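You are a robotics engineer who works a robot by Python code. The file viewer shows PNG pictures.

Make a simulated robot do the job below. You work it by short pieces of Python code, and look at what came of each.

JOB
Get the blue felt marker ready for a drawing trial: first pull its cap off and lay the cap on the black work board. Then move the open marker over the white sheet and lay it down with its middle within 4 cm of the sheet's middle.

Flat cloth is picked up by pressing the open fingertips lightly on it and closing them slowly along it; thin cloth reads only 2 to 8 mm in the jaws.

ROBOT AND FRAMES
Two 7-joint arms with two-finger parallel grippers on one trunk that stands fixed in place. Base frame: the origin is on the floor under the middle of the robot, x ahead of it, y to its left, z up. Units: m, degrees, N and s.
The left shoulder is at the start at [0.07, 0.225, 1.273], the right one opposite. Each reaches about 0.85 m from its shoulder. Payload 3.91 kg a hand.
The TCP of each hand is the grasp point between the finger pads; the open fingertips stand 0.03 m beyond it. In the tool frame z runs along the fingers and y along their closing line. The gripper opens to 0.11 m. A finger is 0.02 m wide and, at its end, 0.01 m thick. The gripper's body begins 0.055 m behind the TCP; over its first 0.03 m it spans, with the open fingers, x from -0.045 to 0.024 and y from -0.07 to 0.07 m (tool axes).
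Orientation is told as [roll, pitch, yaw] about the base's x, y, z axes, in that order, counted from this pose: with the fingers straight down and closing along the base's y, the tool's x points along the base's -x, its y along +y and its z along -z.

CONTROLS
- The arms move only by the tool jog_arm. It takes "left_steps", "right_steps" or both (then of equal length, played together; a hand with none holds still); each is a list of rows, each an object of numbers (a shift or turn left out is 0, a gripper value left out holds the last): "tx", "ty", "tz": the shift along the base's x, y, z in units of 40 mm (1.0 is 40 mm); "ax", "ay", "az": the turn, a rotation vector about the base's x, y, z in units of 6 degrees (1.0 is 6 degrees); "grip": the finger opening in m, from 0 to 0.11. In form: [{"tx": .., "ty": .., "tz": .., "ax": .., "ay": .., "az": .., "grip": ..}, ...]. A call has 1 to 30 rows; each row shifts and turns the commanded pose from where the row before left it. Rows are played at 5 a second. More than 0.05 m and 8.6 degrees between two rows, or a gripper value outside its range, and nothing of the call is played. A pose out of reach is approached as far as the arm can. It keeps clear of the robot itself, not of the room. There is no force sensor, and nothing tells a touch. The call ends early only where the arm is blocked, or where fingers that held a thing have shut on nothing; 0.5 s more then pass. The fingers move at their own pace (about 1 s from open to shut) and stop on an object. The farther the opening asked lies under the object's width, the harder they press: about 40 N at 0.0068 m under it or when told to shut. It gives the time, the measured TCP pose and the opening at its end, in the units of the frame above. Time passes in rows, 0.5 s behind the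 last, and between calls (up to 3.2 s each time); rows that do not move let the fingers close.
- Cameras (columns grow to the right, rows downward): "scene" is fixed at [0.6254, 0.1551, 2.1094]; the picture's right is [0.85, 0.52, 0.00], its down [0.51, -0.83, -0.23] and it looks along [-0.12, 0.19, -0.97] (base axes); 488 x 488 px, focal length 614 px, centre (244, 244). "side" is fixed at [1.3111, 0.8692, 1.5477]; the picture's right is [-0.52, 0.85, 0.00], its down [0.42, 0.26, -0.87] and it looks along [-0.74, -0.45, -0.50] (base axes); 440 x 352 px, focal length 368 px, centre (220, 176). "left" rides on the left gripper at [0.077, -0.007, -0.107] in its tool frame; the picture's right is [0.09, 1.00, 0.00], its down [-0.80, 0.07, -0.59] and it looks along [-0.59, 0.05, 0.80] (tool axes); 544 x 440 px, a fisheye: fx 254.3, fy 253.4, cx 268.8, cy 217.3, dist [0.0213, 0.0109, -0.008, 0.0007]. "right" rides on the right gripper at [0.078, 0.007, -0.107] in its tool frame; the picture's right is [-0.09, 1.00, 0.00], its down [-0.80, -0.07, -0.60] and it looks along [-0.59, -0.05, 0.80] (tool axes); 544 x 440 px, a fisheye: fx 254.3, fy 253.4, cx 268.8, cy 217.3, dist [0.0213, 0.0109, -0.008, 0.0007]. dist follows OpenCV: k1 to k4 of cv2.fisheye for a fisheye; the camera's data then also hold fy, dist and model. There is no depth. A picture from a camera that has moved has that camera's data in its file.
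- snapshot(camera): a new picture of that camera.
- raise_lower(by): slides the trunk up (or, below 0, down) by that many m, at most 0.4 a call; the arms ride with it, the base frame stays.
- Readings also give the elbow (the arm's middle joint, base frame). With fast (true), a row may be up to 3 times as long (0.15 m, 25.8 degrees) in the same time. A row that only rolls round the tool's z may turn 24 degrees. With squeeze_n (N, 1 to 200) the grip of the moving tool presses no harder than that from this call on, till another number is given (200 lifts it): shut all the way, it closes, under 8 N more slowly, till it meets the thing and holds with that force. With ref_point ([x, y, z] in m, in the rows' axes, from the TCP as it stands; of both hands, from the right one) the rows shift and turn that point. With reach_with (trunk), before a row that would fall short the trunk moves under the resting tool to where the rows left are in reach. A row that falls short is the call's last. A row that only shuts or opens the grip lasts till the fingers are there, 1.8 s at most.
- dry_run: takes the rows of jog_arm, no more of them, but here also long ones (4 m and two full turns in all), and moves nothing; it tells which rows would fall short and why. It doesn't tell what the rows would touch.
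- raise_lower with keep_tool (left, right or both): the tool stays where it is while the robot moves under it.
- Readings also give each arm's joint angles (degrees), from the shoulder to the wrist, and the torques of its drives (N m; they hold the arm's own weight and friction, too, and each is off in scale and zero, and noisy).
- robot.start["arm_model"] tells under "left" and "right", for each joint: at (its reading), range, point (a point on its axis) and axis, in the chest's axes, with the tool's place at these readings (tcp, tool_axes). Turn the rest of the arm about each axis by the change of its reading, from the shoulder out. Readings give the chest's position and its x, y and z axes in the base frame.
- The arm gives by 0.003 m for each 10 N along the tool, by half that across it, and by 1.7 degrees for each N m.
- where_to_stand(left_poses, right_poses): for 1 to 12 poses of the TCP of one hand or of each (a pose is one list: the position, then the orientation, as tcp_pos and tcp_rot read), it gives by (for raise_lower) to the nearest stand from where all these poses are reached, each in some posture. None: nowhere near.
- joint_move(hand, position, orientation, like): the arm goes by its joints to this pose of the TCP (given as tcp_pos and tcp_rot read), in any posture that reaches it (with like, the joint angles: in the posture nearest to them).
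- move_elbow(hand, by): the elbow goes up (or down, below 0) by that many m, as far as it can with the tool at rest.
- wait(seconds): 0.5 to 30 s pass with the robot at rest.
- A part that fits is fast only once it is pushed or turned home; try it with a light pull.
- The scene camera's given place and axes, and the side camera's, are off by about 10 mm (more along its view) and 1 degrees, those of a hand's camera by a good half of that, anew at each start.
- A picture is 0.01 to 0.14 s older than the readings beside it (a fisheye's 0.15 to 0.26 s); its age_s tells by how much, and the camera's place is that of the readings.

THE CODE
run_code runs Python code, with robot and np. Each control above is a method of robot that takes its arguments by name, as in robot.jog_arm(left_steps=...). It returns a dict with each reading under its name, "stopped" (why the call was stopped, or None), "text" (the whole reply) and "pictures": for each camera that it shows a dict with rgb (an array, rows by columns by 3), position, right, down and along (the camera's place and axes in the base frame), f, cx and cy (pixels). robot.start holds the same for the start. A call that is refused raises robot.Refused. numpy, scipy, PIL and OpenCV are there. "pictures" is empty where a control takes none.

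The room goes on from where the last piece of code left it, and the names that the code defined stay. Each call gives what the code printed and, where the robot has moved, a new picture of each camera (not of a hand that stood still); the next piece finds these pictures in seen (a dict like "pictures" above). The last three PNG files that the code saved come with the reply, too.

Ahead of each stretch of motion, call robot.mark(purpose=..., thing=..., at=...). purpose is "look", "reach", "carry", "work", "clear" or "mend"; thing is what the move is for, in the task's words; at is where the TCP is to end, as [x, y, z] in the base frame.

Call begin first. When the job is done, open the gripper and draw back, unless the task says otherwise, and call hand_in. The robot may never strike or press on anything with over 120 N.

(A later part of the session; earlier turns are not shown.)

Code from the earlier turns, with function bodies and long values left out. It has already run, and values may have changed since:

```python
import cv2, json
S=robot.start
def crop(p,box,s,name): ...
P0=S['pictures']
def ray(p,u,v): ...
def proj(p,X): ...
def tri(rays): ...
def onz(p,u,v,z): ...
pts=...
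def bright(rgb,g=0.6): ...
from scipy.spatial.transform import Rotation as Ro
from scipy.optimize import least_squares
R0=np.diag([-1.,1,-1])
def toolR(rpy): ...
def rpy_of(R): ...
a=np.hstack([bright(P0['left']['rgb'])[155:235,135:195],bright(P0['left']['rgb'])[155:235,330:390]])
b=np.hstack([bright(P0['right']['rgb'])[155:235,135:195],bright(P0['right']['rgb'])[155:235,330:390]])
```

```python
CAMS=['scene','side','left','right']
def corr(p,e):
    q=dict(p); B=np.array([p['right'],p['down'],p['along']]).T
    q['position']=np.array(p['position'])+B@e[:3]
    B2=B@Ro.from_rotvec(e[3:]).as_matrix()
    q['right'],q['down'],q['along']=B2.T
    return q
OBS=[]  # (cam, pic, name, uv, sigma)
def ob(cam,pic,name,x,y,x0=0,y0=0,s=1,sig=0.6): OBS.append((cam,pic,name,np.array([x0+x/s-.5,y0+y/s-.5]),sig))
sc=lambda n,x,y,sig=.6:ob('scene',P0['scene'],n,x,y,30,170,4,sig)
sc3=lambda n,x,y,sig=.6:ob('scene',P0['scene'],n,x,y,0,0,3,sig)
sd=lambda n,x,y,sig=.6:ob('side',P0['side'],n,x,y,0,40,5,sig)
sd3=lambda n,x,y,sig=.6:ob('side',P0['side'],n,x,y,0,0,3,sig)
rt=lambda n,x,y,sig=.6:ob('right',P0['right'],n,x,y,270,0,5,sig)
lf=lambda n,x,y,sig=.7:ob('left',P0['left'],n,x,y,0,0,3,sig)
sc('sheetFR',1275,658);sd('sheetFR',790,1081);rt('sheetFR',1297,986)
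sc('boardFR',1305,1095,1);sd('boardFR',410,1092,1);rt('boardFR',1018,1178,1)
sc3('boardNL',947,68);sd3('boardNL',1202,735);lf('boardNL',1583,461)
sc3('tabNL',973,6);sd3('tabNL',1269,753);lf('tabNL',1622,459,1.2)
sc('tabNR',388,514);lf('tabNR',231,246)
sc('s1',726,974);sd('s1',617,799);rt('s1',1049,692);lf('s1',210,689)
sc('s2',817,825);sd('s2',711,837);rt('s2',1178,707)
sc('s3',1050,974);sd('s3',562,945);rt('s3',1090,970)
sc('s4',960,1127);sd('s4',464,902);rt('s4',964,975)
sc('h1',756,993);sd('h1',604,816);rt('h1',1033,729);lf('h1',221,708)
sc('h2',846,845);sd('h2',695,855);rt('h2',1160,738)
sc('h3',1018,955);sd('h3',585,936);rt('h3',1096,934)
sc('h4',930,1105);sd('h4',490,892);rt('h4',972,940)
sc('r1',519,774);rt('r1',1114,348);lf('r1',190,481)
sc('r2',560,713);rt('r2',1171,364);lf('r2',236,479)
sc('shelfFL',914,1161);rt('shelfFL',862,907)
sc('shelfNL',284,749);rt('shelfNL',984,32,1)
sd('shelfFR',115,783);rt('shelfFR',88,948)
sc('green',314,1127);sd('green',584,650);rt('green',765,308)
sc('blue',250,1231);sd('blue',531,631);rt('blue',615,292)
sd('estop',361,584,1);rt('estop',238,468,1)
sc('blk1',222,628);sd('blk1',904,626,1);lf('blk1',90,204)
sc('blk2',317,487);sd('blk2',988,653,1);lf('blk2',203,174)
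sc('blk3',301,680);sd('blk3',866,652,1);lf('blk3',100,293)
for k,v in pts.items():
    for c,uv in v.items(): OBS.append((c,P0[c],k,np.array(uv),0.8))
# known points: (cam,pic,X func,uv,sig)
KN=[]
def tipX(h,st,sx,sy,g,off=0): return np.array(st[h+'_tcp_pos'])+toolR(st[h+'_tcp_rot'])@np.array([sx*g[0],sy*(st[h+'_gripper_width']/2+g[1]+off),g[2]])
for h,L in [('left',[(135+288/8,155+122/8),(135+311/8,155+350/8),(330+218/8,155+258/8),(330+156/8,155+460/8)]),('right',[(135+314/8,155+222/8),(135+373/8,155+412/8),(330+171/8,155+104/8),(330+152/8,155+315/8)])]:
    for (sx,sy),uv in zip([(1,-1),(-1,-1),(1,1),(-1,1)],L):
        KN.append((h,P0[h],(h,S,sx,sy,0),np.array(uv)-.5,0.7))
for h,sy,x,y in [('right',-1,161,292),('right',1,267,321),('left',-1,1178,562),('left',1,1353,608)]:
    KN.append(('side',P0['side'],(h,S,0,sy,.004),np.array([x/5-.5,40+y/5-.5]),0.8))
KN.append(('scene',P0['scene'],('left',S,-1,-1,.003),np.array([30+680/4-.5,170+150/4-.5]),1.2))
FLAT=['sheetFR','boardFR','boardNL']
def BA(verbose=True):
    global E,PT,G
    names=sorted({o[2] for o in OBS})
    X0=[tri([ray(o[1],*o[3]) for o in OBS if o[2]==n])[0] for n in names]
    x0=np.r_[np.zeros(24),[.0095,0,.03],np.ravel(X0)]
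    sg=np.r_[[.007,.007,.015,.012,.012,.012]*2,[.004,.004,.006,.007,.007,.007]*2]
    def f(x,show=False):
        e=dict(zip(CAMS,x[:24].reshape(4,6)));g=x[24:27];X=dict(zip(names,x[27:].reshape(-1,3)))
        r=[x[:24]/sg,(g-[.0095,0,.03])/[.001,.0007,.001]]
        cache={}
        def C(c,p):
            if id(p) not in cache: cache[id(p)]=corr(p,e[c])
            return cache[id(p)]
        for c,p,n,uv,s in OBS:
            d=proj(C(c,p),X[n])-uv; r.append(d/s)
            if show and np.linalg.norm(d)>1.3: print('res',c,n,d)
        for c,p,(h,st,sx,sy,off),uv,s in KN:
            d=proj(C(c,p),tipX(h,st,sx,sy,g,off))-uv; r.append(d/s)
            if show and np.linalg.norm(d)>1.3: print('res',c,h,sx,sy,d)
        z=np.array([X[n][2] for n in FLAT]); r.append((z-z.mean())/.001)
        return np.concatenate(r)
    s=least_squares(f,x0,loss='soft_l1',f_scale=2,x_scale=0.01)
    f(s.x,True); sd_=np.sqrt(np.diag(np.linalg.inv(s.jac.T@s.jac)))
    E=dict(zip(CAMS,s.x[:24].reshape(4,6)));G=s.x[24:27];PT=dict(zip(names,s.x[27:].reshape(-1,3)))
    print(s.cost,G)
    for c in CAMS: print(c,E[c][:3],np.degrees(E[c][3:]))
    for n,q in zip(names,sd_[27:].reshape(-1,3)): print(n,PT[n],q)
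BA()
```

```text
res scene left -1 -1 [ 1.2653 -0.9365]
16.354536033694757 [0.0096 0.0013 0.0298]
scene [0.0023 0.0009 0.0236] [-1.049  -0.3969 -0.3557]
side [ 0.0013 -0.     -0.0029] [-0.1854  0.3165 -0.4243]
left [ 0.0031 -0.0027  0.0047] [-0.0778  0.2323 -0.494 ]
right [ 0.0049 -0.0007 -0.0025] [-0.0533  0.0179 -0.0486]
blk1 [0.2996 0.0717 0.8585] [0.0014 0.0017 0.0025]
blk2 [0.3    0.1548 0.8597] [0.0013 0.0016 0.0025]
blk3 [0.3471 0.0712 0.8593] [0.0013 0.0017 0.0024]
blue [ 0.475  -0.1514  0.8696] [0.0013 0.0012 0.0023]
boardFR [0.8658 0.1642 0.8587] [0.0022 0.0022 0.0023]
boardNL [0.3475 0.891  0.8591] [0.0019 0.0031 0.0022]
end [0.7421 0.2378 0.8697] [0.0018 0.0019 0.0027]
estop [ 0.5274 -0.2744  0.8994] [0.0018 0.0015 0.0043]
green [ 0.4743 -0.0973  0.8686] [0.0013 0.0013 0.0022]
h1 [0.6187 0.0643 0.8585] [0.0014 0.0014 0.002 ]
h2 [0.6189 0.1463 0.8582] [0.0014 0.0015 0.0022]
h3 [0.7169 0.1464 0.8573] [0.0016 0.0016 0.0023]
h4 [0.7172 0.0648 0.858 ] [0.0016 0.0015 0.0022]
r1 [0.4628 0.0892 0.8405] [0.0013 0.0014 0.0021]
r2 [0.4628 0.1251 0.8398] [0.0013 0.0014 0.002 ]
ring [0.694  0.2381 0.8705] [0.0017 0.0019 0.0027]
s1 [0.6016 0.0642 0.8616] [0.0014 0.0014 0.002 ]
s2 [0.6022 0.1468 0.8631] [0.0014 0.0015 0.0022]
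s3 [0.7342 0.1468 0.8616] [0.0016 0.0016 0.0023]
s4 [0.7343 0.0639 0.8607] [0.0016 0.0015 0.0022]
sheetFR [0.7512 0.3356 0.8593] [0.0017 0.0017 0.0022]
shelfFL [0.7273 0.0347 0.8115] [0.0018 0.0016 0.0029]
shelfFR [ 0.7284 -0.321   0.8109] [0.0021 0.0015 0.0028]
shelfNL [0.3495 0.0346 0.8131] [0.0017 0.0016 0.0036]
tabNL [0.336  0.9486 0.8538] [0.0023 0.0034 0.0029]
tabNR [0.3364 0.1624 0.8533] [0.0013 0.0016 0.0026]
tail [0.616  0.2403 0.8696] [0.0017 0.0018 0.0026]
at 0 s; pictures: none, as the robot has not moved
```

```python
def C(name,p): return corr(p,E[name])
ZB=0.859
def sheet(p):
    g=p['rgb'].mean(2); m=(g>110).astype(np.uint8)
    n,l,st,ce=cv2.connectedComponentsWithStats(m)
    u,v=proj(p,[.68,.6,ZB]).astype(int); i=l[v,u]
    c=max(cv2.findContours((l==i).astype(np.uint8),cv2.RETR_EXTERNAL,cv2.CHAIN_APPROX_NONE)[0],key=len)[:,0]
    W=np.array([onz(p,a,b,ZB)[:2] for a,b in c],np.float32)
    return cv2.minAreaRect(W*1000)
for c in ['scene','side']: print(sheet(C(c,P0[c])))
p=C('scene',P0['scene'])
for n,(x,y) in dict(t1=(188,128),t2=(138,199),a1=(274,184),a2=(229,256),b1=(534,355),b2=(488,426),c1=(598,398),c2=(553,472),e1=(778,507),e2=(727,593)).items():
    print(n,onz(p,245+x/10-.5,320+y/10-.5,.869))
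```

```text
((598.902587890625, 544.569580078125), (298.1669616699219, 421.44305419921875), 0.7638140320777893)
((598.318603515625, 543.8623046875), (298.93707275390625, 422.83221435546875), 0.7204523086547852)
t1 [0.6067 0.2486 0.869 ]
t2 [0.6056 0.2316 0.869 ]
a1 [0.6268 0.2482 0.869 ]
a2 [0.6266 0.2317 0.869 ]
b1 [0.687  0.2468 0.869 ]
b2 [0.6864 0.2304 0.869 ]
c1 [0.7019 0.2464 0.869 ]
c2 [0.7017 0.2296 0.869 ]
e1 [0.7421 0.2469 0.869 ]
e2 [0.742  0.2276 0.869 ]
at 0 s; pictures: none, as the robot has not moved
```

```python
def Rz(a): return Ro.from_euler('z',a,degrees=True).as_matrix()
def row(p0,Ra,p1,Rb,grip=None):
    d=(np.array(p1)-p0)/.04; w=np.degrees(Ro.from_matrix(Rb@Ra.T).as_rotvec())/6
    r=dict(zip(['tx','ty','tz','ax','ay','az'],map(float,np.r_[d,w])))
    if grip is not None: r['grip']=float(grip)
    return r
def rows_of(poses): return [row(a[0],a[1],b[0],b[1],b[2] if len(b)>2 else None) for a,b in zip(poses[:-1],poses[1:])]
def pose(st,h): return (np.array(st[h+'_tcp_pos']),toolR(st[h+'_tcp_rot']))
def plan(psi,th,Lp,s=0.084,capxy=(0.46,0.225),psi2=-90):
    a=Rz(psi)@[1,0,0]
    L0=pose(S,'left');R0_=pose(S,'right')
    Lg=(np.array([.64,.2397,.892]),toolR([0,0,-1]),.018)
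    Lh=(np.array(Lp),toolR([0,0,psi]),.018)
    RR=toolR([0,-th,psi+180]); cap=Lh[0]+[0,0,-.023]+a*s
    Rg=(cap-RR[:,2]*.023,RR,.04); Rp=(Rg[0]-a*.04+[0,0,.03],RR,.04); Ru=(Rg[0]-a*.055,RR,.02)
    Rd=(np.array([*capxy,.869])-RR[:,2]*.023,RR,.02)
    Ld=(np.array([.599,.544,.892])-Rz(psi2)@[.025,0,0],toolR([0,0,psi2]),.018)
    Ru2=(Rd[0]+[-.03,-.08,.12],RR,.04)
    L=[L0,Lg,Lh,Lh,Lh,Lh,Lh,Ld];R=[R0_,R0_,Rp,Rg,Ru,Rd,Ru2,Ru2]
    return L,R
for psi,th,Lp in [(-120,20,(.58,.30,.97)),(-105,20,(.58,.29,.97)),(-120,15,(.58,.30,.97))]:
    L,R=plan(psi,th,Lp)
    print(psi,th,R[3][0],R[3][1][:,2])
    print(robot.dry_run(left_steps=rows_of(L),right_steps=rows_of(R))['text'])
    print(robot.where_to_stand(left_poses=[list(map(float,np.r_[p[0],rpy_of(p[1])])) for p in L[1:]],right_poses=[list(map(float,np.r_[p[0],rpy_of(p[1])])) for p in R[1:]])['text'])
```

```text
-120 20 [0.5341 0.2204 0.9686] [ 0.171   0.2962 -0.9397]
left hand would fall short: row 1, 2, 3, 4, 5, 6, 7 (row 1: joint 1, 2 at its end (1 is at the shoulder); short by 0.118 m and 0.0 degrees; another posture of the arm reaches the last pose; with reach_with the robot looks for a place from which the rows are in reach)
right hand would fall short: row 2, 3, 4, 5, 6, 7 (row 2: joint 1, 2 at its end (1 is at the shoulder); short by 0.426 m and 43.0 degrees; another posture of the arm reaches the last pose; with reach_with the robot looks for a place from which the rows are in reach)
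by: None
-105 20 [0.5562 0.2013 0.9686] [ 0.0885  0.3304 -0.9397]
left hand would fall short: row 1, 2, 3, 4, 5, 6, 7 (row 1: joint 1, 2 at its end (1 is at the shoulder); short by 0.118 m and 0.0 degrees; another posture of the arm reaches the last pose; with reach_with the robot looks for a place from which the rows are in reach)
right hand would fall short: row 2, 3, 4, 5, 6, 7 (row 2: joint 1, 2 at its end (1 is at the shoulder); short by 0.415 m and 52.0 degrees; another posture of the arm reaches the last pose; with reach_with the robot looks for a place from which the rows are in reach)
by: None
-120 15 [0.535  0.2221 0.9692] [ 0.1294  0.2241 -0.9659]
left hand would fall short: row 1, 2, 3, 4, 5, 6, 7 (row 1: joint 1, 2 at its end (1 is at the shoulder); short by 0.118 m and 0.0 degrees; another posture of the arm reaches the last pose; with reach_with the robot looks for a place from which the rows are in reach)
right hand would fall short: row 2, 3, 4, 5, 6, 7 (row 2: joint 1, 2, 5 at its end (1 is at the shoulder); short by 0.443 m and 44.0 degrees; another posture of the arm reaches the last pose; with reach_with the robot looks for a place from which the rows are in reach)
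by: None
at 0 s; pictures: scene, side
```

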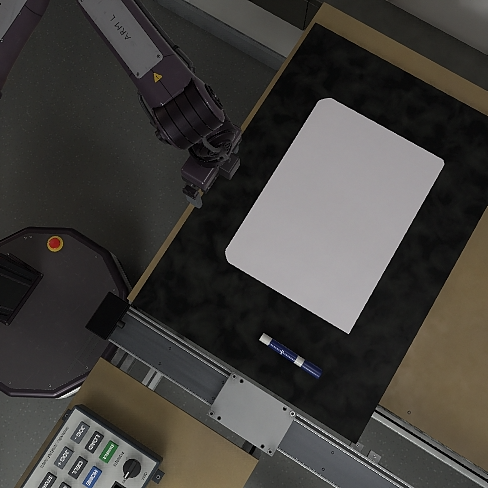

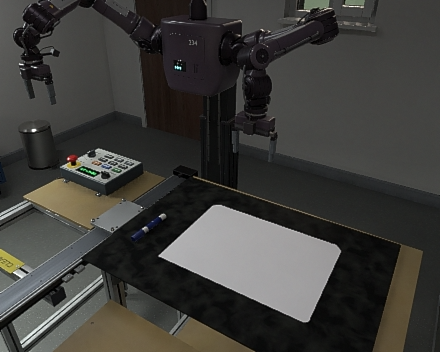

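```python
AM=S['arm_model']
CH0=np.array(S['chest position']); CA=np.array(S['chest axes']).T
def rod(k,t):
    K=np.array([[0,-k[2],k[1]],[k[2],0,-k[0]],[-k[1],k[0],0]]);return np.eye(3)+np.sin(t)*K+(1-np.cos(t))*K@K
def fk(h,q,dz=0,full=False):
    m=AM[h];R=np.eye(3);t=np.zeros(3);Ps=[];As=[]
    for i in range(7):
        p=np.array(m['point'][i]);k=np.array(m['axis'][i]);k=k/np.linalg.norm(k)
        Ps.append(R@p+t);As.append(R@k)
        Ri=rod(k,np.radians(q[i]-m['at'][i])); t=t+R@(p-Ri@p);R=R@Ri
    c=CH0+[0,0,dz]
    p=c+CA@(R@np.array(m['tcp'])+t);Rt=CA@R@np.array(m['tool_axes']).T
    if full: return p,Rt,np.array([c+CA@x for x in Ps]),np.array([CA@x for x in As])
    return p,Rt
for h in ['left','right']:
    p,R,Ps,As=fk(h,AM[h]['at'],full=True);print(p,rpy_of(R),np.linalg.norm(np.diff(Ps,axis=0),axis=1))
    print(fk(h,[0,0,0,0,0,0,0],full=True))
def ik(h,p,R,q0,dz=0,w=1e-5,mar=3):
    rg=np.array(AM[h]['range']);lo=rg[:,0]+mar;hi=rg[:,1]-mar;q0=np.clip(q0,lo+.01,hi-.01)
    def f(q):
        a,B=fk(h,q,dz);return np.r_[a-p,.2*Ro.from_matrix(B@R.T).as_rotvec(),w*(q-q0)]
    def J(q):
        a,B,Ps,As=fk(h,q,dz,True);return np.vstack([np.radians(np.cross(As,a-Ps).T),.2*np.radians(As.T),w*np.eye(7)])
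    s=least_squares(f,q0,J,bounds=(lo,hi),max_nfev=80);return s.x,np.linalg.norm(s.fun[:6])
rng=np.random.default_rng(0)
def sols(h,p,R,dz=0,n=25):
    rg=np.array(AM[h]['range']);out=[];best=9
    for _ in range(n):
        q,e=ik(h,p,R,rng.uniform(rg[:,0],rg[:,1]),dz,w=1e-6);best=min(best,e)
        if e<.001: out.append(q)
    return sorted(out,key=lambda q:q[1]),best
L,R=plan(-120,20,(.58,.30,.97))
for h,ps in [('left',[L[1],L[2],L[-1]]),('right',[R[3],R[5]])]:
    for P in ps:
        o,b=sols(h,P[0],P[1]);print(h,P[0],b)
        for q in o[::2]: print('   ',q.round(0),fk(h,q,0,True)[2][3])
```

```text
[0.3854 0.4255 1.065 ] [ 0.0286 -0.1719 -0.0402] [0.07   0.09   0.211  0.2857 0.0751 0.055 ]
(array([0.0699, 0.2238, 0.4226]), array([[-1.    ,  0.    , -0.0001],
       [-0.    ,  1.    ,  0.    ],
       [ 0.0001,  0.    , -1.    ]]), array([[0.07  , 0.1539, 1.2726],
       [0.07  , 0.2239, 1.2726],
       [0.07  , 0.2239, 1.1826],
       [0.09  , 0.2239, 0.9726],
       [0.0699, 0.2239, 0.6876],
       [0.07  , 0.2239, 0.6126],
       [0.07  , 0.2238, 0.5576]]), array([[-0.    , -1.    ,  0.    ],
       [ 1.    , -0.    , -0.    ],
       [ 0.    ,  0.    ,  1.    ],
       [ 0.0001, -1.    ,  0.    ],
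       [ 1.    ,  0.0001, -0.0001],
       [ 0.    , -1.    , -0.0001],
       [ 0.0001, -0.    ,  1.    ]]))
[ 0.5454 -0.3482  1.1448] [ 0.0057 -0.1604  0.0058] [0.07   0.09   0.2109 0.2857 0.075  0.055 ]
(array([ 0.0698, -0.2262,  0.4226]), array([[-1.    ,  0.0002, -0.0001],
       [ 0.0002,  1.    , -0.0002],
       [ 0.0001, -0.0002, -1.    ]]), array([[ 0.07  , -0.1561,  1.2726],
       [ 0.07  , -0.2261,  1.2726],
       [ 0.07  , -0.2261,  1.1826],
       [ 0.0899, -0.2261,  0.9726],
       [ 0.0698, -0.2261,  0.6876],
       [ 0.0698, -0.2262,  0.6126],
       [ 0.0698, -0.2261,  0.5576]]), array([[-0.    , -1.    ,  0.    ],
       [-1.    , -0.    ,  0.0001],
       [-0.0001,  0.    , -1.    ],
       [-0.0001, -1.    ,  0.    ],
       [-1.    ,  0.0001,  0.0002],
       [-0.0001, -1.    ,  0.0001],
       [-0.0001, -0.0002, -1.    ]]))
left [0.64   0.2397 0.892 ] 5.852794619705915e-08
    [ 74.  -9.  62.  17.  81. -28. -92.] [0.3599 0.1936 1.1988]
    [ 42.   0.  -4.  54.  27. -97. -25.] [0.2868 0.224  1.0643]
    [ 57.  10.  -5.  30. -73. -80.  66.] [0.3299 0.2742 1.13  ]
    [ 62.  12. -18.  24. -77. -68.  73.] [0.3395 0.2803 1.1519]
    [ 72.  13. -51.  17. -80. -37.  84.] [0.3551 0.2741 1.1916]
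left [0.58 0.3  0.97] 1.0858469116658871e-08
    [101. -20. 118.  70.  70.  18. 100.] [0.3547 0.1379 1.3168]
    [113. -12. 142.  76.  48.  32.  84.] [0.3481 0.1727 1.3746]
    [  99.   38. -115.   68.  -74.   14.    1.] [0.3163 0.3936 1.3031]
    [  92.   39. -102.   66.  -81.    6.   -3.] [0.3146 0.3986 1.278 ]
    [  92.   39. -102.   66.  -81.    6.   -3.] [0.3146 0.3987 1.277 ]
    [  92.   39. -102.   66.  -81.    6.   -3.] [0.3146 0.3987 1.277 ]
left [0.599 0.569 0.892] 4.670756060414325e-07
    [  61.   30.   15.   14.   -2.  -80. -121.] [0.3044 0.3787 1.1656]
    [  63.   32.   12.   11.  -10.  -78. -113.] [0.3048 0.3849 1.1761]
right [0.5341 0.2204 0.9686] 0.0012420059939518139
right [0.4561 0.2182 0.8906] 2.347396906512338e-07
    [ 31. -20. -41.  63. -50. -74.  36.] [ 0.2276 -0.1133  1.0428]
    [ 33. -19. -42.  63. -53. -73.  40.] [ 0.2341 -0.1151  1.0465]
    [ 48. -15. -58.  57. -66. -54.  67.] [ 0.2877 -0.1309  1.0884]
    [ 69. -13. -90.  59. -62. -22.  94.] [ 0.3386 -0.1371  1.1711]
    [ 65. -13. -83.  58. -64. -28.  89.] [ 0.3315 -0.1384  1.1531]
at 0 s; pictures: none, as the robot has not moved
```

```python
def simjm(h,q0,q1,n=10,dz=0):
    for t in np.linspace(0,1,n+1):
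        p,R,Ps,_=fk(h,np.array(q0)*(1-t)+np.array(q1)*t,dz,True);print('  ',round(t,1),p.round(3),R[:,2].round(2),Ps[3].round(2))
def slerp(Ra,Rb,t): return Ro.from_rotvec(t*Ro.from_matrix(Rb@Ra.T).as_rotvec()).as_matrix()@Ra
def track(h,q,poses,dz=0):
    a=fk(h,q,dz)
    for b in poses:
        worst=0
        for t in np.linspace(0,1,9)[1:]:
            q,e=ik(h,a[0]*(1-t)+b[0]*t,slerp(a[1],b[1],t),q,dz);worst=max(worst,e)
        print('  ',h,b[0].round(3),rpy_of(b[1]).round(0),q.round(0),round(worst,4));a=b
    return q
def hand(psi,th,cap,rl,rr,s=.084):
    a=Rz(psi)@[1,0,0]
    RL=rod(a,np.radians(rl))@toolR([0,0,psi]);RR=rod(a,np.radians(rr))@toolR([0,-th,psi+180])
    cap=np.array(cap);return a,(cap-a*s-RL[:,2]*.023,RL),(cap-RR[:,2]*.023,RR)
pre=(np.array([.625,.24,.97]),toolR([0,-5,-1]))
a,Lh,Rg=hand(-105,20,(.53,.16,.97),20,20)
print(Lh[1][:,2],Rg[1][:,2])
for like in ([48,8,-5,55,0,-103,0],[52,20,-25,55,-50,-90,50],[80,25,-75,45,-80,-15,90]):
    q,e=ik('left',*pre,np.array(like,float));print(q.round(0),e);simjm('left',AM['left']['at'],q)
    track('left',q,[L[1],Lh,(Lh[0]-a*.06,Lh[1]),(np.array([.58,.56,.95]),toolR([0,0,-40])),(np.array([.58,.56,.892]),toolR([0,0,-40]))])
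```

```text
[ 0.3304 -0.0885 -0.9397] [ 0.399   0.2472 -0.883 ]
[  37.    1.    1.   75.    1. -107.   -3.] 1.1791048780546107e-06
   0.0 [0.385 0.425 1.065] [ 0.  0. -1.] [0.11 0.5  1.38]
   0.1 [0.455 0.438 1.065] [ 0.31 -0.03 -0.95] [0.1  0.52 1.33]
   0.2 [0.516 0.457 1.075] [ 0.56 -0.01 -0.83] [0.09 0.52 1.28]
   0.3 [0.564 0.482 1.086] [ 0.73  0.07 -0.68] [0.09 0.52 1.22]
   0.4 [0.597 0.507 1.09 ] [ 0.8   0.2  -0.57] [0.11 0.5  1.17]
   0.5 [0.617 0.524 1.079] [ 0.78  0.33 -0.53] [0.13 0.48 1.12]
   0.6 [0.63  0.522 1.054] [ 0.7   0.42 -0.57] [0.15 0.44 1.08]
   0.7 [0.637 0.493 1.019] [ 0.58  0.44 -0.69] [0.18 0.39 1.05]
   0.8 [0.64  0.434 0.987] [ 0.44  0.36 -0.82] [0.22 0.34 1.04]
   0.9 [0.638 0.347 0.967] [ 0.27  0.2  -0.94] [0.24 0.29 1.04]
   1.0 [0.625 0.24  0.97 ] [ 0.09 -0.   -1.  ] [0.27 0.23 1.05]
   left [0.64  0.24  0.892] [ 0.  0. -1.] [ 41.   1.   1.  56.   1. -97.  -3.] 0.0
   left [0.544 0.243 0.992] [  20.    0. -105.] [  23.  -17.   27.  105.  -46. -108.  -86.] 0.0
   left [0.56  0.301 0.992] [  20.    0. -105.] [  29.  -13.   35.   99.  -46. -107.  -93.] 0.0
   left [0.58 0.56 0.95] [  0.   0. -40.] [ 48.  27.  25.  44. -16. -98. -60.] 0.0
   left [0.58  0.56  0.892] [  0.   0. -40.] [ 48.  28.  22.  35. -14. -89. -61.] 0.0
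[  42.   -4.   18.   69.  -48. -109.   33.] 2.9541838238980263e-06
   0.0 [0.385 0.425 1.065] [ 0.  0. -1.] [0.11 0.5  1.38]
   0.1 [0.445 0.448 1.071] [ 0.27 -0.   -0.96] [0.1  0.52 1.33]
   0.2 [0.495 0.474 1.081] [ 0.49  0.03 -0.87] [0.09 0.52 1.27]
   0.3 [0.533 0.502 1.086] [ 0.62  0.1  -0.78] [0.1  0.52 1.21]
   0.4 [0.56  0.525 1.081] [ 0.68  0.19 -0.71] [0.11 0.5  1.16]
   0.5 [0.58  0.534 1.062] [ 0.67  0.26 -0.69] [0.14 0.47 1.11]
   0.6 [0.597 0.522 1.033] [ 0.61  0.3  -0.73] [0.17 0.43 1.08]
   0.7 [0.611 0.485 1.   ] [ 0.52  0.28 -0.81] [0.2  0.38 1.05]
   0.8 [0.624 0.423 0.974] [ 0.4   0.2  -0.89] [0.23 0.33 1.04]
   0.9 [0.63  0.338 0.962] [ 0.25  0.1  -0.96] [0.26 0.27 1.05]
   1.0 [0.625 0.24  0.97 ] [ 0.09 -0.   -1.  ] [0.28 0.21 1.06]
   left [0.64  0.24  0.892] [ 0.  0. -1.] [ 45.   3.   8.  49. -43. -95.  34.] 0.0
   left [0.544 0.243 0.992] [  20.    0. -105.] [  26.  -20.   32.  103.  -56. -110.  -80.] 0.0
   left [0.56  0.301 0.992] [  20.    0. -105.] [  32.  -15.   39.   97.  -55. -109.  -87.] 0.0
   left [0.58 0.56 0.95] [  0.   0. -40.] [ 49.  28.  25.  43. -22. -98. -55.] 0.0
   left [0.58  0.56  0.892] [  0.   0. -40.] [ 49.  29.  22.  34. -20. -88. -56.] 0.0
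[ 87.  29. -92.  56. -81.  -3. 116.] 2.578664580867711e-06
   0.0 [0.385 0.425 1.065] [ 0.  0. -1.] [0.11 0.5  1.38]
   0.1 [0.389 0.453 1.045] [ 0.06 -0.09 -0.99] [0.09 0.52 1.34]
   0.2 [0.396 0.463 1.015] [ 0.09 -0.18 -0.98] [0.09 0.52 1.3 ]
   0.3 [0.409 0.454 0.98 ] [ 0.11 -0.27 -0.96] [0.09 0.52 1.26]
   0.4 [0.429 0.429 0.947] [ 0.1  -0.34 -0.93] [0.12 0.52 1.22]
   0.5 [0.454 0.392 0.92 ] [ 0.07 -0.39 -0.92] [0.15 0.5  1.19]
   0.6 [0.484 0.349 0.904] [ 0.04 -0.4  -0.92] [0.19 0.48 1.18]
   0.7 [0.515 0.308 0.9  ] [ 0.   -0.37 -0.93] [0.23 0.46 1.18]
   0.8 [0.549 0.274 0.908] [-0.01 -0.29 -0.96] [0.28 0.43 1.19]
   0.9 [0.585 0.251 0.93 ] [ 0.01 -0.17 -0.99] [0.31 0.39 1.22]
   1.0 [0.625 0.24  0.97 ] [ 0.09 -0.   -1.  ] [0.34 0.35 1.26]
   left [0.64  0.24  0.892] [ 0.  0. -1.] [  81.   13. -100.   25.  -76.    7.  103.] 0.0
   left [0.544 0.243 0.992] [  20.    0. -105.] [  98.   56. -106.  102.  -62.   -8.   30.] 0.0
   left [0.56  0.301 0.992] [  20.    0. -105.] [  99.   60. -107.   96.  -61.   -4.   21.] 0.0
   left [0.58 0.56 0.95] [  0.   0. -40.] [  87.   33. -144.   16.  -64.   51.   47.] 0.0033
   left [0.58  0.56  0.892] [  0.   0. -40.] [  79.   32. -144.   13.  -54.   52.   55.] 0.0056
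at 0 s; pictures: none, as the robot has not moved
```

```python
for psi,cap,rl,rr in [(-105,(.53,.16,.97),20,20),(-90,(.56,.15,.96),20,20)]:
    a,Lh,Rg=hand(psi,20,cap,rl,rr)
    Rp=(Rg[0]+a*.04-Rg[1][:,2]*.05,Rg[1])
    RD=toolR([0,-20,55]);Rd=(np.array([.43,.225,.869])-RD[:,2]*.023,RD)
    for like in ([40,-12,-50,70,-45,-75,60],[65,-12,-85,60,-55,-30,80]):
        q,e=ik('right',*Rp,np.array(like,float));print(q.round(0),e);simjm('right',AM['right']['at'],q)
        track('right',q,[Rg,(Rg[0]+a*.04,Rg[1]),Rd,(Rd[0]+[-.02,-.06,.10],RD)])
    track('left',np.array([41,1,1,56,1,-97,-3.]),[Lh,(Lh[0]-a*.04,Lh[1])])
```

```text
[  20.  -20.  -26.   99.  -44. -100.   -8.] 1.0465191160979511e-05
   0.0 [ 0.545 -0.348  1.145] [ 0.  0. -1.] [ 0.25 -0.39  1.45]
   0.1 [ 0.534 -0.463  1.128] [ 0.17 -0.03 -0.98] [ 0.2  -0.45  1.42]
   0.2 [ 0.504 -0.545  1.079] [ 0.28 -0.08 -0.96] [ 0.15 -0.5   1.37]
   0.3 [ 0.471 -0.582  1.006] [ 0.33 -0.11 -0.94] [ 0.1  -0.52  1.3 ]
   0.4 [ 0.449 -0.569  0.921] [ 0.35 -0.12 -0.93] [ 0.07 -0.52  1.22]
   0.5 [ 0.445 -0.506  0.845] [ 0.35 -0.1  -0.93] [ 0.07 -0.49  1.14]
   0.6 [ 0.46  -0.403  0.796] [ 0.35 -0.06 -0.94] [ 0.07 -0.44  1.06]
   0.7 [ 0.484 -0.274  0.788] [ 0.35  0.01 -0.94] [ 0.1  -0.37  1.01]
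   0.8 [ 0.506 -0.135  0.828] [ 0.35  0.09 -0.93] [ 0.13 -0.29  0.98]
   0.9 [ 0.512 -0.003  0.914] [ 0.37  0.17 -0.91] [ 0.16 -0.2   0.99]
   1.0 [0.491 0.103 1.034] [ 0.4   0.25 -0.88] [ 0.18 -0.12  1.02]
   right [0.521 0.154 0.99 ] [-21. -19.  82.] [ 30. -16. -35.  82. -38. -87.  -1.] 0.0
   right [0.51  0.116 0.99 ] [-21. -19.  82.] [ 24. -14. -30.  91. -42. -90.  -4.] 0.0
   right [0.425 0.219 0.891] [  0. -20.  55.] [ 19. -19. -45.  75. -24. -82.  17.] 0.0
   right [0.405 0.159 0.991] [  0. -20.  55.] [  11.  -20.  -40.   99.  -17. -102.    3.] 0.0
[ 80.   7. -79.  92. -81. -31.  89.] 1.6312797907760172e-06
   0.0 [ 0.545 -0.348  1.145] [ 0.  0. -1.] [ 0.25 -0.39  1.45]
   0.1 [ 0.512 -0.472  1.16 ] [ 0.12 -0.02 -0.99] [ 0.19 -0.44  1.44]
   0.2 [ 0.462 -0.549  1.129] [ 0.17  0.01 -0.98] [ 0.13 -0.49  1.41]
   0.3 [ 0.427 -0.57   1.062] [ 0.2   0.08 -0.98] [ 0.1  -0.52  1.35]
   0.4 [ 0.42  -0.534  0.986] [ 0.19  0.19 -0.96] [ 0.09 -0.53  1.27]
   0.5 [ 0.443 -0.45   0.927] [ 0.17  0.31 -0.94] [ 0.11 -0.52  1.21]
   0.6 [ 0.478 -0.335  0.9  ] [ 0.14  0.39 -0.91] [ 0.16 -0.49  1.16]
   0.7 [ 0.51  -0.208  0.91 ] [ 0.11  0.42 -0.9 ] [ 0.22 -0.44  1.13]
   0.8 [ 0.523 -0.085  0.945] [ 0.13  0.39 -0.91] [ 0.29 -0.39  1.14]
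   0.9 [0.514 0.021 0.991] [ 0.22  0.32 -0.92] [ 0.34 -0.32  1.17]
   1.0 [0.491 0.103 1.034] [ 0.4   0.25 -0.88] [ 0.37 -0.25  1.23]
   right [0.521 0.154 0.99 ] [-21. -19.  82.] [ 78.  -2. -84.  75. -70. -31.  79.] 0.0
   right [0.51  0.116 0.99 ] [-21. -19.  82.] [ 77.   6. -83.  84. -72. -32.  81.] 0.0
   right [0.425 0.219 0.891] [  0. -20.  55.] [ 63. -12. -84.  65. -66. -34.  99.] 0.0
   right [0.405 0.159 0.991] [  0. -20.  55.] [ 76.  -1. -81.  90. -81. -25. 120.] 0.0
   left [0.544 0.243 0.992] [  20.    0. -105.] [  23.  -17.   27.  105.  -46. -108.  -86.] 0.0
   left [0.554 0.282 0.992] [  20.    0. -105.] [  27.  -15.   33.  101.  -46. -108.  -91.] 0.0
[ 31. -20. -12.  83. -81. -88.   6.] 0.016986322967684233
   0.0 [ 0.545 -0.348  1.145] [ 0.  0. -1.] [ 0.25 -0.39  1.45]
   0.1 [ 0.531 -0.465  1.146] [ 0.16 -0.03 -0.99] [ 0.19 -0.45  1.43]
   0.2 [ 0.494 -0.553  1.111] [ 0.25 -0.06 -0.97] [ 0.14 -0.5   1.38]
   0.3 [ 0.455 -0.597  1.044] [ 0.28 -0.08 -0.96] [ 0.1  -0.52  1.3 ]
   0.4 [ 0.43 -0.59  0.96] [ 0.27 -0.05 -0.96] [ 0.08 -0.52  1.22]
   0.5 [ 0.428 -0.534  0.879] [ 0.25  0.01 -0.97] [ 0.08 -0.49  1.14]
   0.6 [ 0.449 -0.436  0.823] [ 0.23  0.09 -0.97] [ 0.1  -0.44  1.07]
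   0.7 [ 0.484 -0.311  0.804] [ 0.22  0.17 -0.96] [ 0.13 -0.38  1.02]
   0.8 [ 0.521 -0.172  0.832] [ 0.24  0.24 -0.94] [ 0.17 -0.29  1.  ]
   0.9 [ 0.544 -0.034  0.906] [ 0.29  0.3  -0.91] [ 0.21 -0.21  1.01]
   1.0 [0.541 0.089 1.016] [ 0.38  0.35 -0.86] [ 0.23 -0.12  1.04]
   right [0.553 0.142 0.98 ] [-21. -19.  97.] [ 39. -15. -26.  70. -64. -76.   4.] 0.0
   right [0.553 0.102 0.98 ] [-21. -19.  97.] [ 36. -14. -19.  75. -73. -79.   5.] 0.0
   right [0.425 0.219 0.891] [  0. -20.  55.] [ 24. -18. -44.  73. -41. -80.  34.] 0.0
   right [0.405 0.159 0.991] [  0. -20.  55.] [  11.  -20.  -40.   99.  -17. -102.    3.] 0.0
[ 80.  13. -79.  85. -71. -21.  61.] 1.4334900896162055e-06
   0.0 [ 0.545 -0.348  1.145] [ 0.  0. -1.] [ 0.25 -0.39  1.45]
   0.1 [ 0.517 -0.469  1.164] [ 0.13 -0.01 -0.99] [ 0.19 -0.44  1.45]
   0.2 [ 0.473 -0.549  1.139] [ 0.21  0.02 -0.98] [ 0.13 -0.49  1.41]
   0.3 [ 0.44  -0.578  1.079] [ 0.25  0.09 -0.96] [ 0.1  -0.51  1.35]
   0.4 [ 0.435 -0.552  1.004] [ 0.27  0.2  -0.94] [ 0.09 -0.53  1.29]
   0.5 [ 0.459 -0.478  0.942] [ 0.26  0.32 -0.91] [ 0.11 -0.52  1.22]
   0.6 [ 0.499 -0.37   0.909] [ 0.23  0.42 -0.88] [ 0.15 -0.5   1.17]
   0.7 [ 0.536 -0.244  0.912] [ 0.19  0.48 -0.86] [ 0.21 -0.46  1.14]
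   0.8 [ 0.557 -0.118  0.941] [ 0.17  0.48 -0.86] [ 0.28 -0.41  1.15]
   0.9 [ 0.555 -0.005  0.983] [ 0.21  0.43 -0.88] [ 0.33 -0.34  1.17]
   1.0 [0.537 0.085 1.024] [ 0.32  0.34 -0.88] [ 0.36 -0.28  1.22]
   right [0.553 0.142 0.98 ] [-21. -19.  97.] [ 78.   2. -84.  70. -63. -22.  55.] 0.0
   right [0.553 0.102 0.98 ] [-21. -19.  97.] [ 77.   9. -83.  77. -64. -22.  55.] 0.0
   right [0.425 0.219 0.891] [  0. -20.  55.] [ 62. -12. -82.  65. -67. -36.  97.] 0.0
   right [0.405 0.159 0.991] [  0. -20.  55.] [ 76.  -1. -81.  90. -81. -25. 120.] 0.0
   left [0.552 0.234 0.982] [ 20.   0. -90.] [  19.   -9.   16.  104.  -41. -104.  -66.] 0.0
   left [0.552 0.274 0.982] [ 20.   0. -90.] [  21.   -9.   23.  103.  -42. -104.  -72.] 0.0
at 0 s; pictures: none, as the robot has not moved
```

```python
def show(r): print(r['text'])
robot.mark(purpose='reach',thing='blue felt marker',at=[.64,.24,.892])
r=robot.joint_move(hand='left',position=[.63,.24,.965],orientation=[0,-5,-1],like=[40,0,8,72,-30,-106,22]);show(r);st1=r
```

```text
Traceback (most recent call last):
  File "code11", line 4, in <module>
    r=robot.joint_move(hand='left',position=[.63,.24,.965],orientation=[0,-5,-1],like=[40,0,8,72,-30,-106,22]);show(r);st1=r
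Refused: it found no way there; nothing moved
at 0 s; pictures: scene, side
```

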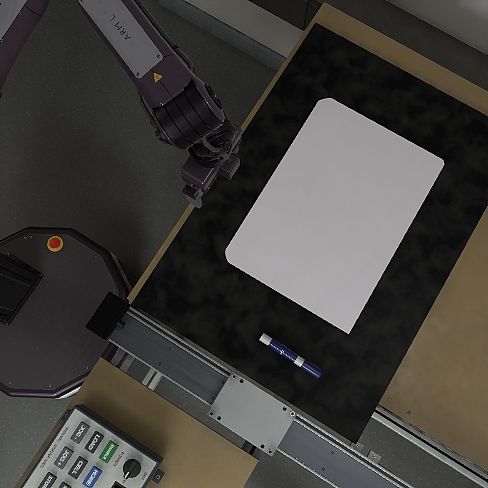

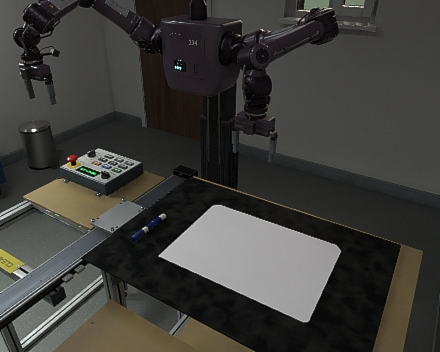

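```python
def jmstat(h,q0,q1,dz=0):
    P=np.array([fk(h,np.array(q0)*(1-t)+np.array(q1)*t,dz)[0] for t in np.linspace(0,1,21)])
    d=P[-1]-P[0];t=np.clip((P-P[0])@d/(d@d),0,1)
    return round(np.linalg.norm(P-P[0]-np.outer(t,d),axis=1).max(),3),round(np.linalg.norm(P-P[0]-np.outer(np.linspace(0,1,21),d),axis=1).max(),3),round(min(P[0,2],P[-1,2])-P[:,2].min(),3)
def family(h,p,R,q0,dz=0,step=8,mar=3):
    q,e=ik(h,p,R,np.array(q0,float),dz,mar=mar)
    if e>.001: return []
    out=[q]
    for sgn in (1,-1):
        qq=q;prev=None
        for i in range(40):
            a,B,Ps,As=fk(h,qq,dz,True);J=np.vstack([np.cross(As,a-Ps).T,As.T]);n=np.linalg.svd(J)[2][-1]
            if prev is None: n=n*np.sign(n[2])*sgn
            elif n@prev<0: n=-n
            prev=n;q2,e=ik(h,p,R,qq+n*step,dz,mar=mar)
            if e>.0005 or np.linalg.norm(q2-qq)<step*.6: break
            qq=q2
            out.append(qq) if sgn>0 else out.insert(0,qq)
    return out
for p,o in [([.63,.24,.965],[0,-5,-1]),([.60,.27,.98],[0,-10,-1])]:
    print(p,o)
    for seed in ([40,0,8,72,-30,-106,22],[87,29,-92,56,-81,-3,116]):
        for q in family('left',np.array(p),toolR(o),seed,step=14): print(q.round(0),jmstat('left',AM['left']['at'],q))
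        print()
```

```text
[0.63, 0.24, 0.965] [0, -5, -1]
[  48.    7.  -24.   57.   74. -112.  -60.] (np.float64(0.315), np.float64(0.334), np.float64(0.007))
[  46.    6.  -20.   61.   65. -110.  -53.] (np.float64(0.302), np.float64(0.319), np.float64(0.006))
[  44.    6.  -17.   64.   55. -108.  -45.] (np.float64(0.29), np.float64(0.303), np.float64(0.005))
[  42.    5.  -13.   67.   45. -107.  -37.] (np.float64(0.277), np.float64(0.288), np.float64(0.005))
[  40.    4.  -10.   70.   34. -106.  -28.] (np.float64(0.265), np.float64(0.273), np.float64(0.004))
[  39.    3.   -6.   71.   24. -106.  -20.] (np.float64(0.253), np.float64(0.261), np.float64(0.004))
[  38.    2.   -3.   72.   13. -106.  -12.] (np.float64(0.243), np.float64(0.249), np.float64(0.004))
[  38.    1.    1.   73.    2. -105.   -4.] (np.float64(0.233), np.float64(0.24), np.float64(0.004))
[  38.    0.    4.   73.   -9. -105.    4.] (np.float64(0.226), np.float64(0.233), np.float64(0.005))
[  39.   -1.    8.   72.  -19. -106.   12.] (np.float64(0.219), np.float64(0.228), np.float64(0.005))
[  40.   -2.   12.   70.  -30. -106.   20.] (np.float64(0.215), np.float64(0.225), np.float64(0.006))
[  41.   -3.   15.   68.  -41. -107.   28.] (np.float64(0.212), np.float64(0.224), np.float64(0.007))
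[  43.   -3.   18.   66.  -51. -108.   36.] (np.float64(0.21), np.float64(0.226), np.float64(0.008))
[  45.   -4.   22.   62.  -61. -109.   44.] (np.float64(0.21), np.float64(0.23), np.float64(0.01))
[  48.   -4.   25.   58.  -70. -111.   52.] (np.float64(0.211), np.float64(0.237), np.float64(0.012))

[ 109.   20. -144.   67.  -48.   30.  141.] (np.float64(0.186), np.float64(0.193), np.float64(0.097))
[ 107.   22. -138.   65.  -53.   27.  137.] (np.float64(0.172), np.float64(0.177), np.float64(0.093))
[ 103.   24. -130.   63.  -60.   23.  131.] (np.float64(0.155), np.float64(0.158), np.float64(0.089))
[  99.   26. -121.   60.  -66.   17.  126.] (np.float64(0.141), np.float64(0.142), np.float64(0.085))
[  95.   27. -112.   58.  -71.   11.  122.] (np.float64(0.13), np.float64(0.13), np.float64(0.081))
[  91.   28. -102.   56.  -76.    5.  118.] (np.float64(0.124), np.float64(0.126), np.float64(0.076))
[ 86.  28. -92.  54. -80.  -2. 114.] (np.float64(0.121), np.float64(0.128), np.float64(0.072))

[0.6, 0.27, 0.98] [0, -10, -1]
[  35.   12.  -15.   81.   54. -111.  -44.] (np.float64(0.26), np.float64(0.265), np.float64(0.0))
[  33.   10.  -11.   83.   43. -109.  -37.] (np.float64(0.248), np.float64(0.251), np.float64(0.0))
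[  32.    8.   -6.   84.   33. -108.  -29.] (np.float64(0.236), np.float64(0.238), np.float64(0.0))
[  31.    6.   -2.   85.   22. -107.  -22.] (np.float64(0.224), np.float64(0.226), np.float64(0.0))
[  30.    4.    2.   86.   11. -107.  -14.] (np.float64(0.214), np.float64(0.215), np.float64(0.0))
[  30.    2.    5.   86.   -0. -107.   -7.] (np.float64(0.205), np.float64(0.206), np.float64(0.0))
[  31.   -0.    9.   86.  -11. -107.    1.] (np.float64(0.197), np.float64(0.199), np.float64(0.0))
[  32.   -2.   13.   85.  -22. -107.    8.] (np.float64(0.192), np.float64(0.194), np.float64(0.0))
[  33.   -4.   17.   84.  -33. -108.   16.] (np.float64(0.188), np.float64(0.191), np.float64(0.001))
[  35.   -5.   21.   83.  -43. -109.   23.] (np.float64(0.186), np.float64(0.191), np.float64(0.001))
[  37.   -7.   25.   80.  -54. -111.   30.] (np.float64(0.186), np.float64(0.193), np.float64(0.002))

[ 116.   31. -144.   82.  -46.   20.  141.] (np.float64(0.157), np.float64(0.168), np.float64(0.075))
[ 113.   33. -138.   81.  -51.   17.  138.] (np.float64(0.14), np.float64(0.149), np.float64(0.071))
[ 109.   36. -129.   79.  -58.   13.  133.] (np.float64(0.121), np.float64(0.125), np.float64(0.066))
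[ 104.   39. -120.   78.  -64.    8.  129.] (np.float64(0.107), np.float64(0.108), np.float64(0.061))
[  98.   41. -110.   76.  -69.    4.  126.] (np.float64(0.098), np.float64(0.099), np.float64(0.057))
[  92.   42. -100.   75.  -74.   -2.  122.] (np.float64(0.095), np.float64(0.101), np.float64(0.053))
[ 86.  42. -90.  73. -78.  -7. 120.] (np.float64(0.093), np.float64(0.105), np.float64(0.049))
[ 82.  42. -83.  72. -81. -11. 118.] (np.float64(0.094), np.float64(0.108), np.float64(0.046))
at 0 s; pictures: none, as the robot has not moved
```

```python
for p,o in [([.60,.29,.98],[0,-10,-1]),([.59,.28,.975],[0,-10,-1])]:
    q,e=ik('left',np.array(p),toolR(o),np.array([33,-2,17,84,-25,-106,10.]));print(p,q.round(0),e,jmstat('left',AM['left']['at'],q))
qs=np.array(AM['right']['at'])
for p,o in [([.52,.0,1.05],[-15,-18,60]),([.52,-.1,1.05],[-10,-18,45]),([.55,-.15,1.04],[-5,-18,35]),([.58,-.2,1.04],[0,-25,30]),([.58,-.1,1.04],[0,-35,40]),([.58,-.25,1.08],[0,-35,20])]:
    print(p,o)
    for seed in ([30,0,-20,90,-20,-100,0],[85,30,-85,85,-70,-20,100]):
        for q in family('right',np.array(p),toolR(o),seed,step=25): print('  ',q.round(0),np.array(jmstat('right',qs,q)))
        print()
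```

```text
[0.6, 0.29, 0.98] [  33.   -1.   17.   84.  -26. -107.    9.] 5.700548990846913e-08 (np.float64(0.194), np.float64(0.196), np.float64(0.0))
[0.59, 0.28, 0.975] [  30.   -3.   16.   87.  -26. -108.   10.] 1.7705915212691218e-07 (np.float64(0.187), np.float64(0.189), np.float64(0.0))
[0.52, 0.0, 1.05] [-15, -18, 60]
   [  36.    3.  -47.  102.   53. -112.  -59.] [0.275 0.425 0.094]
   [  31.   -0.  -41.  104.   36. -109.  -49.] [0.271 0.412 0.116]
   [  26.   -4.  -33.  106.   16. -108.  -38.] [0.274 0.403 0.142]
   [  23.   -9.  -26.  106.   -4. -107.  -26.] [0.284 0.401 0.167]
   [  21.  -15.  -19.  105.  -24. -108.  -14.] [0.298 0.404 0.188]
   [  21.  -20.  -13.  104.  -40. -110.   -5.] [0.311 0.409 0.202]

   [ 135.    1. -140.  105.  -30.   10.  134.] [0.219 0.295 0.054]
   [ 126.    9. -129.  103.  -45.    5.  126.] [0.227 0.312 0.064]
   [ 115.   16. -115.  101.  -58.   -1.  118.] [0.238 0.326 0.076]
   [ 103.   20. -101.   99.  -70.   -9.  112.] [0.247 0.342 0.09 ]
   [ 91.  20. -86.  97. -81. -18. 107.] [0.258 0.355 0.103]

[0.52, -0.1, 1.05] [-10, -18, 45]
   [  19.   -5.  -15.  113.   -0. -112.  -27.] [0.252 0.342 0.106]

   [ 136.   17. -144.  111.  -34.   10.  134.] [0.227 0.282 0.058]
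   [ 129.   25. -133.  110.  -46.    6.  128.] [0.236 0.294 0.061]
   [ 118.   31. -119.  108.  -59.    0.  122.] [0.243 0.305 0.065]
   [ 105.   35. -103.  106.  -71.   -6.  117.] [0.249 0.316 0.07 ]
   [ 92.  36. -87. 105. -81. -14. 113.] [0.253 0.323 0.077]

[0.55, -0.15, 1.04] [-5, -18, 35]
   [  24.   -1.  -11.  106.   16. -112.  -37.] [0.263 0.35  0.065]
   [  23.   -5.   -6.  106.    4. -112.  -30.] [0.262 0.344 0.075]
   [  23.  -12.    2.  106.  -16. -112.  -19.] [0.264 0.341 0.089]

   [ 131.   26. -144.  105.  -38.   12.  131.] [0.248 0.296 0.069]
   [ 123.   33. -131.  103.  -50.    8.  125.] [0.254 0.305 0.068]
   [ 112.   39. -116.  101.  -61.    2.  119.] [0.261 0.317 0.067]
   [100.  41. -99. 100. -72.  -5. 114.] [0.263 0.323 0.067]
   [ 87.  42. -82.  98. -81. -13. 110.] [0.265 0.327 0.069]

[0.58, -0.2, 1.04] [0, -25, 30]
   [  30.    5.  -11.   98.   55. -112.  -70.] [0.312 0.396 0.038]
   [  28.    0.   -6.  100.   42. -109.  -62.] [0.295 0.376 0.04 ]
   [  26.   -6.    2.  102.   22. -108.  -50.] [0.28  0.355 0.047]
   [  26.  -11.    9.  103.    2. -107.  -38.] [0.271 0.342 0.052]
   [  27.  -16.   17.  103.  -18. -107.  -26.] [0.269 0.336 0.057]
   [  30.  -20.   23.  101.  -34. -108.  -16.] [0.271 0.337 0.06 ]

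   [ 128.   38. -144.  101.  -34.   11.  123.] [0.265 0.308 0.075]
   [ 121.   44. -132.  100.  -44.    8.  117.] [0.27  0.317 0.068]
   [ 109.   49. -115.   99.  -54.    2.  111.] [0.272 0.322 0.061]
   [ 97.  51. -98.  97. -63.  -3. 106.] [0.271 0.324 0.056]
   [ 84.  51. -80.  96. -71.  -9. 101.] [0.266 0.322 0.054]
   [ 71.  48. -62.  94. -79. -16.  98.] [0.261 0.32  0.054]

[0.58, -0.1, 1.04] [0, -35, 40]
   [  29.   -8.  -16.   97.   72. -104.  -90.] [0.302 0.434 0.072]
   [  25.  -12.  -10.  101.   53. -101.  -78.] [0.278 0.402 0.077]
   [ 22. -16.  -5. 103.  34. -99. -65.] [0.263 0.378 0.084]
   [ 21. -20.   1. 105.  14. -98. -52.] [0.256 0.361 0.092]

   [ 126.   30. -144.  104.  -20.    4.  125.] [0.251 0.319 0.072]
   [ 118.   37. -130.  103.  -31.    1.  117.] [0.254 0.33  0.066]
   [ 106.   43. -114.  102.  -42.   -3.  110.] [0.256 0.336 0.063]
   [ 93.  45. -97. 101. -51.  -8. 104.] [0.253 0.34  0.062]
   [ 80.  45. -80. 100. -60. -13.  98.] [0.25  0.339 0.064]
   [ 67.  42. -62.  98. -68. -20.  93.] [0.246 0.339 0.068]
   [ 56.  36. -45.  96. -77. -28.  87.] [0.245 0.338 0.077]

[0.58, -0.25, 1.08] [0, -35, 20]
   [  29.    7.   -6.  105.   64. -110.  -72.] [0.305 0.365 0.027]
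   [  27.   -0.    2.  108.   44. -106.  -62.] [0.279 0.336 0.029]
   [  26.   -7.    9.  109.   25. -104.  -50.] [0.26  0.314 0.03 ]
   [  26.  -12.   16.  110.    5. -103.  -38.] [0.248 0.3   0.034]
   [  28.  -17.   23.  110.  -15. -103.  -27.] [0.244 0.294 0.036]

   [ 135.   52. -144.  108.  -36.    1.  123.] [0.277 0.31  0.082]
   [ 126.   58. -132.  108.  -43.   -2.  119.] [0.279 0.314 0.073]
   [ 113.   62. -114.  107.  -52.   -5.  114.] [0.276 0.315 0.063]
   [ 99.  64. -96. 106. -58.  -9. 111.] [0.268 0.309 0.053]
   [ 84.  63. -77. 105. -64. -13. 107.] [0.256 0.299 0.048]
   [ 70.  61. -59. 104. -71. -17. 104.] [0.243 0.288 0.045]
   [ 57.  56. -41. 102. -78. -23. 100.] [0.233 0.277 0.046]
at 0 s; pictures: none, as the robot has not moved
```

```python
for p,o in [([.60,.245,.96],[0,-15,-1]),([.59,.245,.96],[0,-12,-1]),([.58,.245,.96],[0,-15,-1]),([.60,.245,.96],[0,-20,-1])]:
  for q5 in (-15,-40):
    q,e=ik('left',np.array(p),toolR(o),np.array([28,-2,12,88,q5,-102,-q5*.7]));print(p,o,q.round(0),e,np.array(jmstat('left',AM['left']['at'],q)))
```

```text
[0.6, 0.245, 0.96] [0, -15, -1] [  26.   -2.    8.   89.  -18. -100.    9.] 1.5791048705213997e-07 [0.172 0.175 0.   ]
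[0.6, 0.245, 0.96] [0, -15, -1] [  29.   -4.   15.   86.  -41. -101.   25.] 2.8948365265899585e-07 [0.162 0.167 0.001]
[0.59, 0.245, 0.96] [0, -12, -1] [  26.   -2.    9.   89.  -18. -104.    8.] 1.1616365621136688e-07 [0.177 0.18  0.   ]
[0.59, 0.245, 0.96] [0, -12, -1] [  29.   -6.   16.   87.  -40. -105.   24.] 4.3378440195930143e-07 [0.168 0.173 0.001]
[0.58, 0.245, 0.96] [0, -15, -1] [  23.   -3.    9.   94.  -18. -102.    8.] 3.409443740297759e-07 [0.163 0.165 0.   ]
[0.58, 0.245, 0.96] [0, -15, -1] [  25.   -6.   17.   92.  -41. -103.   24.] 4.744919571675161e-07 [0.153 0.157 0.   ]
[0.6, 0.245, 0.96] [0, -20, -1] [ 23.  -2.   8.  93. -18. -96.   9.] 4.3444174233523667e-07 [0.156 0.157 0.   ]
[0.6, 0.245, 0.96] [0, -20, -1] [ 25.  -3.  14.  90. -41. -96.  26.] 2.914047461752445e-07 [0.144 0.147 0.   ]
at 0 s; pictures: none, as the robot has not moved
```

```python
robot.mark(purpose='reach',thing='blue felt marker',at=[.64,.24,.892])
r=robot.joint_move(hand='left',position=[.61,.242,.96],orientation=[0,-15,-1],like=[28,-2,9,86,-20,-99,10]);show(r);st1=r
```

```text
Traceback (most recent call last):
  File "code15", line 3, in <module>
    r=robot.joint_move(hand='left',position=[.61,.242,.96],orientation=[0,-15,-1],like=[28,-2,9,86,-20,-99,10]);show(r);st1=r
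Refused: it found no way there; nothing moved
at 0 s; pictures: scene, side
```

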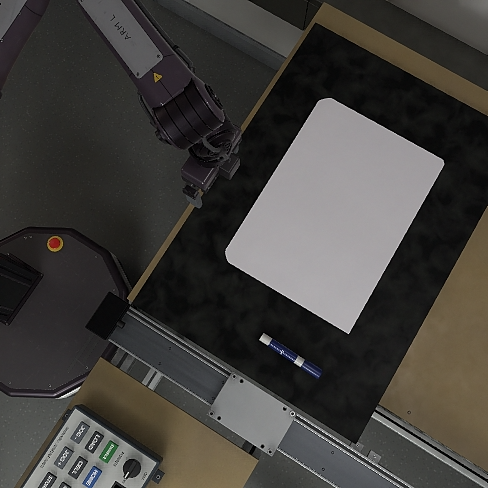

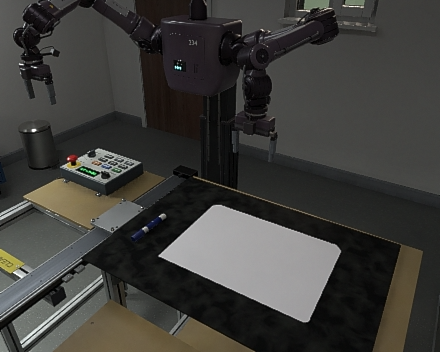

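```python
for ax,v in [('ay',1),('ax',1),('ax',-1)]:
    print(ax,v,robot.dry_run(left_steps=[{ax:v}]*14,right_steps=[{ax:v}]*14)['text'])
for h,P in [('left',[.61,.242,.96,0,-15,-1]),('left',[.64,.24,.892,0,0,-1]),('left',[.63,.24,.965,0,-5,-1]),('left',[.58,.56,.892,0,0,-40]),('left',[.575,.545,.892,0,0,0]),('left',[.59,.565,.892,0,0,-90]),('left',[.544,.243,.992,20,0,-105]),('right',[.521,.154,.99,-21,-19,82]),('right',[.425,.219,.891,0,-20,55]),('right',[.425,.219,.891,0,-20,90])]:
    print(h,P,robot.where_to_stand(**{h+'_poses':[P]})['text'])
```

```text
ay 1 left hand would fall short: row 7, 8, 9, 10, 11, 12, 13, 14 (row 7: joint 2, 5 at its end (1 is at the shoulder); short by 0.001 m and 6.0 degrees; no clear posture reaches the last pose from here; it does with the tool turned by [2.0, 0.0, -15.0] degrees about the base axes; with reach_with the robot looks for a place from which the rows are in reach)
right hand would fall short: row 2, 3, 4, 5, 6, 7, 8, 9, 10, 11, 12, 13, 14 (row 2: joint 2, 5 at its end (1 is at the shoulder); short by 0.002 m and 7.0 degrees; no clear posture reaches the last pose from here; with reach_with the robot looks for a place from which the rows are in reach)
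ax 1 left hand would fall short: row 9, 10, 11, 12, 13, 14 (row 9: joint 2, 5 at its end (1 is at the shoulder); short by 0.001 m and 6.0 degrees; the last pose is in reach with the trunk moved by -0.7 m; with reach_with the robot looks for a place from which the rows are in reach)
right hand would fall short: row 13, 14 (row 13: joint 1 at its end (1 is at the shoulder); short by 0.0 m and 5.0 degrees; another posture of the arm reaches the last pose; with reach_with the robot looks for a place from which the rows are in reach)
ax -1 right hand would fall short: row 3, 4, 5, 6, 7, 8, 9, 10, 11, 12, 13, 14 (row 3: joint 2, 5 at its end (1 is at the shoulder); short by 0.001 m and 5.0 degrees; the last pose is in reach with the trunk moved by -0.5 m; with reach_with the robot looks for a place from which the rows are in reach)
left [0.61, 0.242, 0.96, 0, -15, -1] by: 0.0
left [0.64, 0.24, 0.892, 0, 0, -1] by: -0.2
left [0.63, 0.24, 0.965, 0, -5, -1] by: -0.1
left [0.58, 0.56, 0.892, 0, 0, -40] by: -0.2
left [0.575, 0.545, 0.892, 0, 0, 0] by: -0.2
left [0.59, 0.565, 0.892, 0, 0, -90] by: -0.2
left [0.544, 0.243, 0.992, 20, 0, -105] by: 0.0
right [0.521, 0.154, 0.99, -21, -19, 82] by: 0.0
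right [0.425, 0.219, 0.891, 0, -20, 55] by: -0.1
right [0.425, 0.219, 0.891, 0, -20, 90] by: -0.1
at 0 s; pictures: scene, side
```

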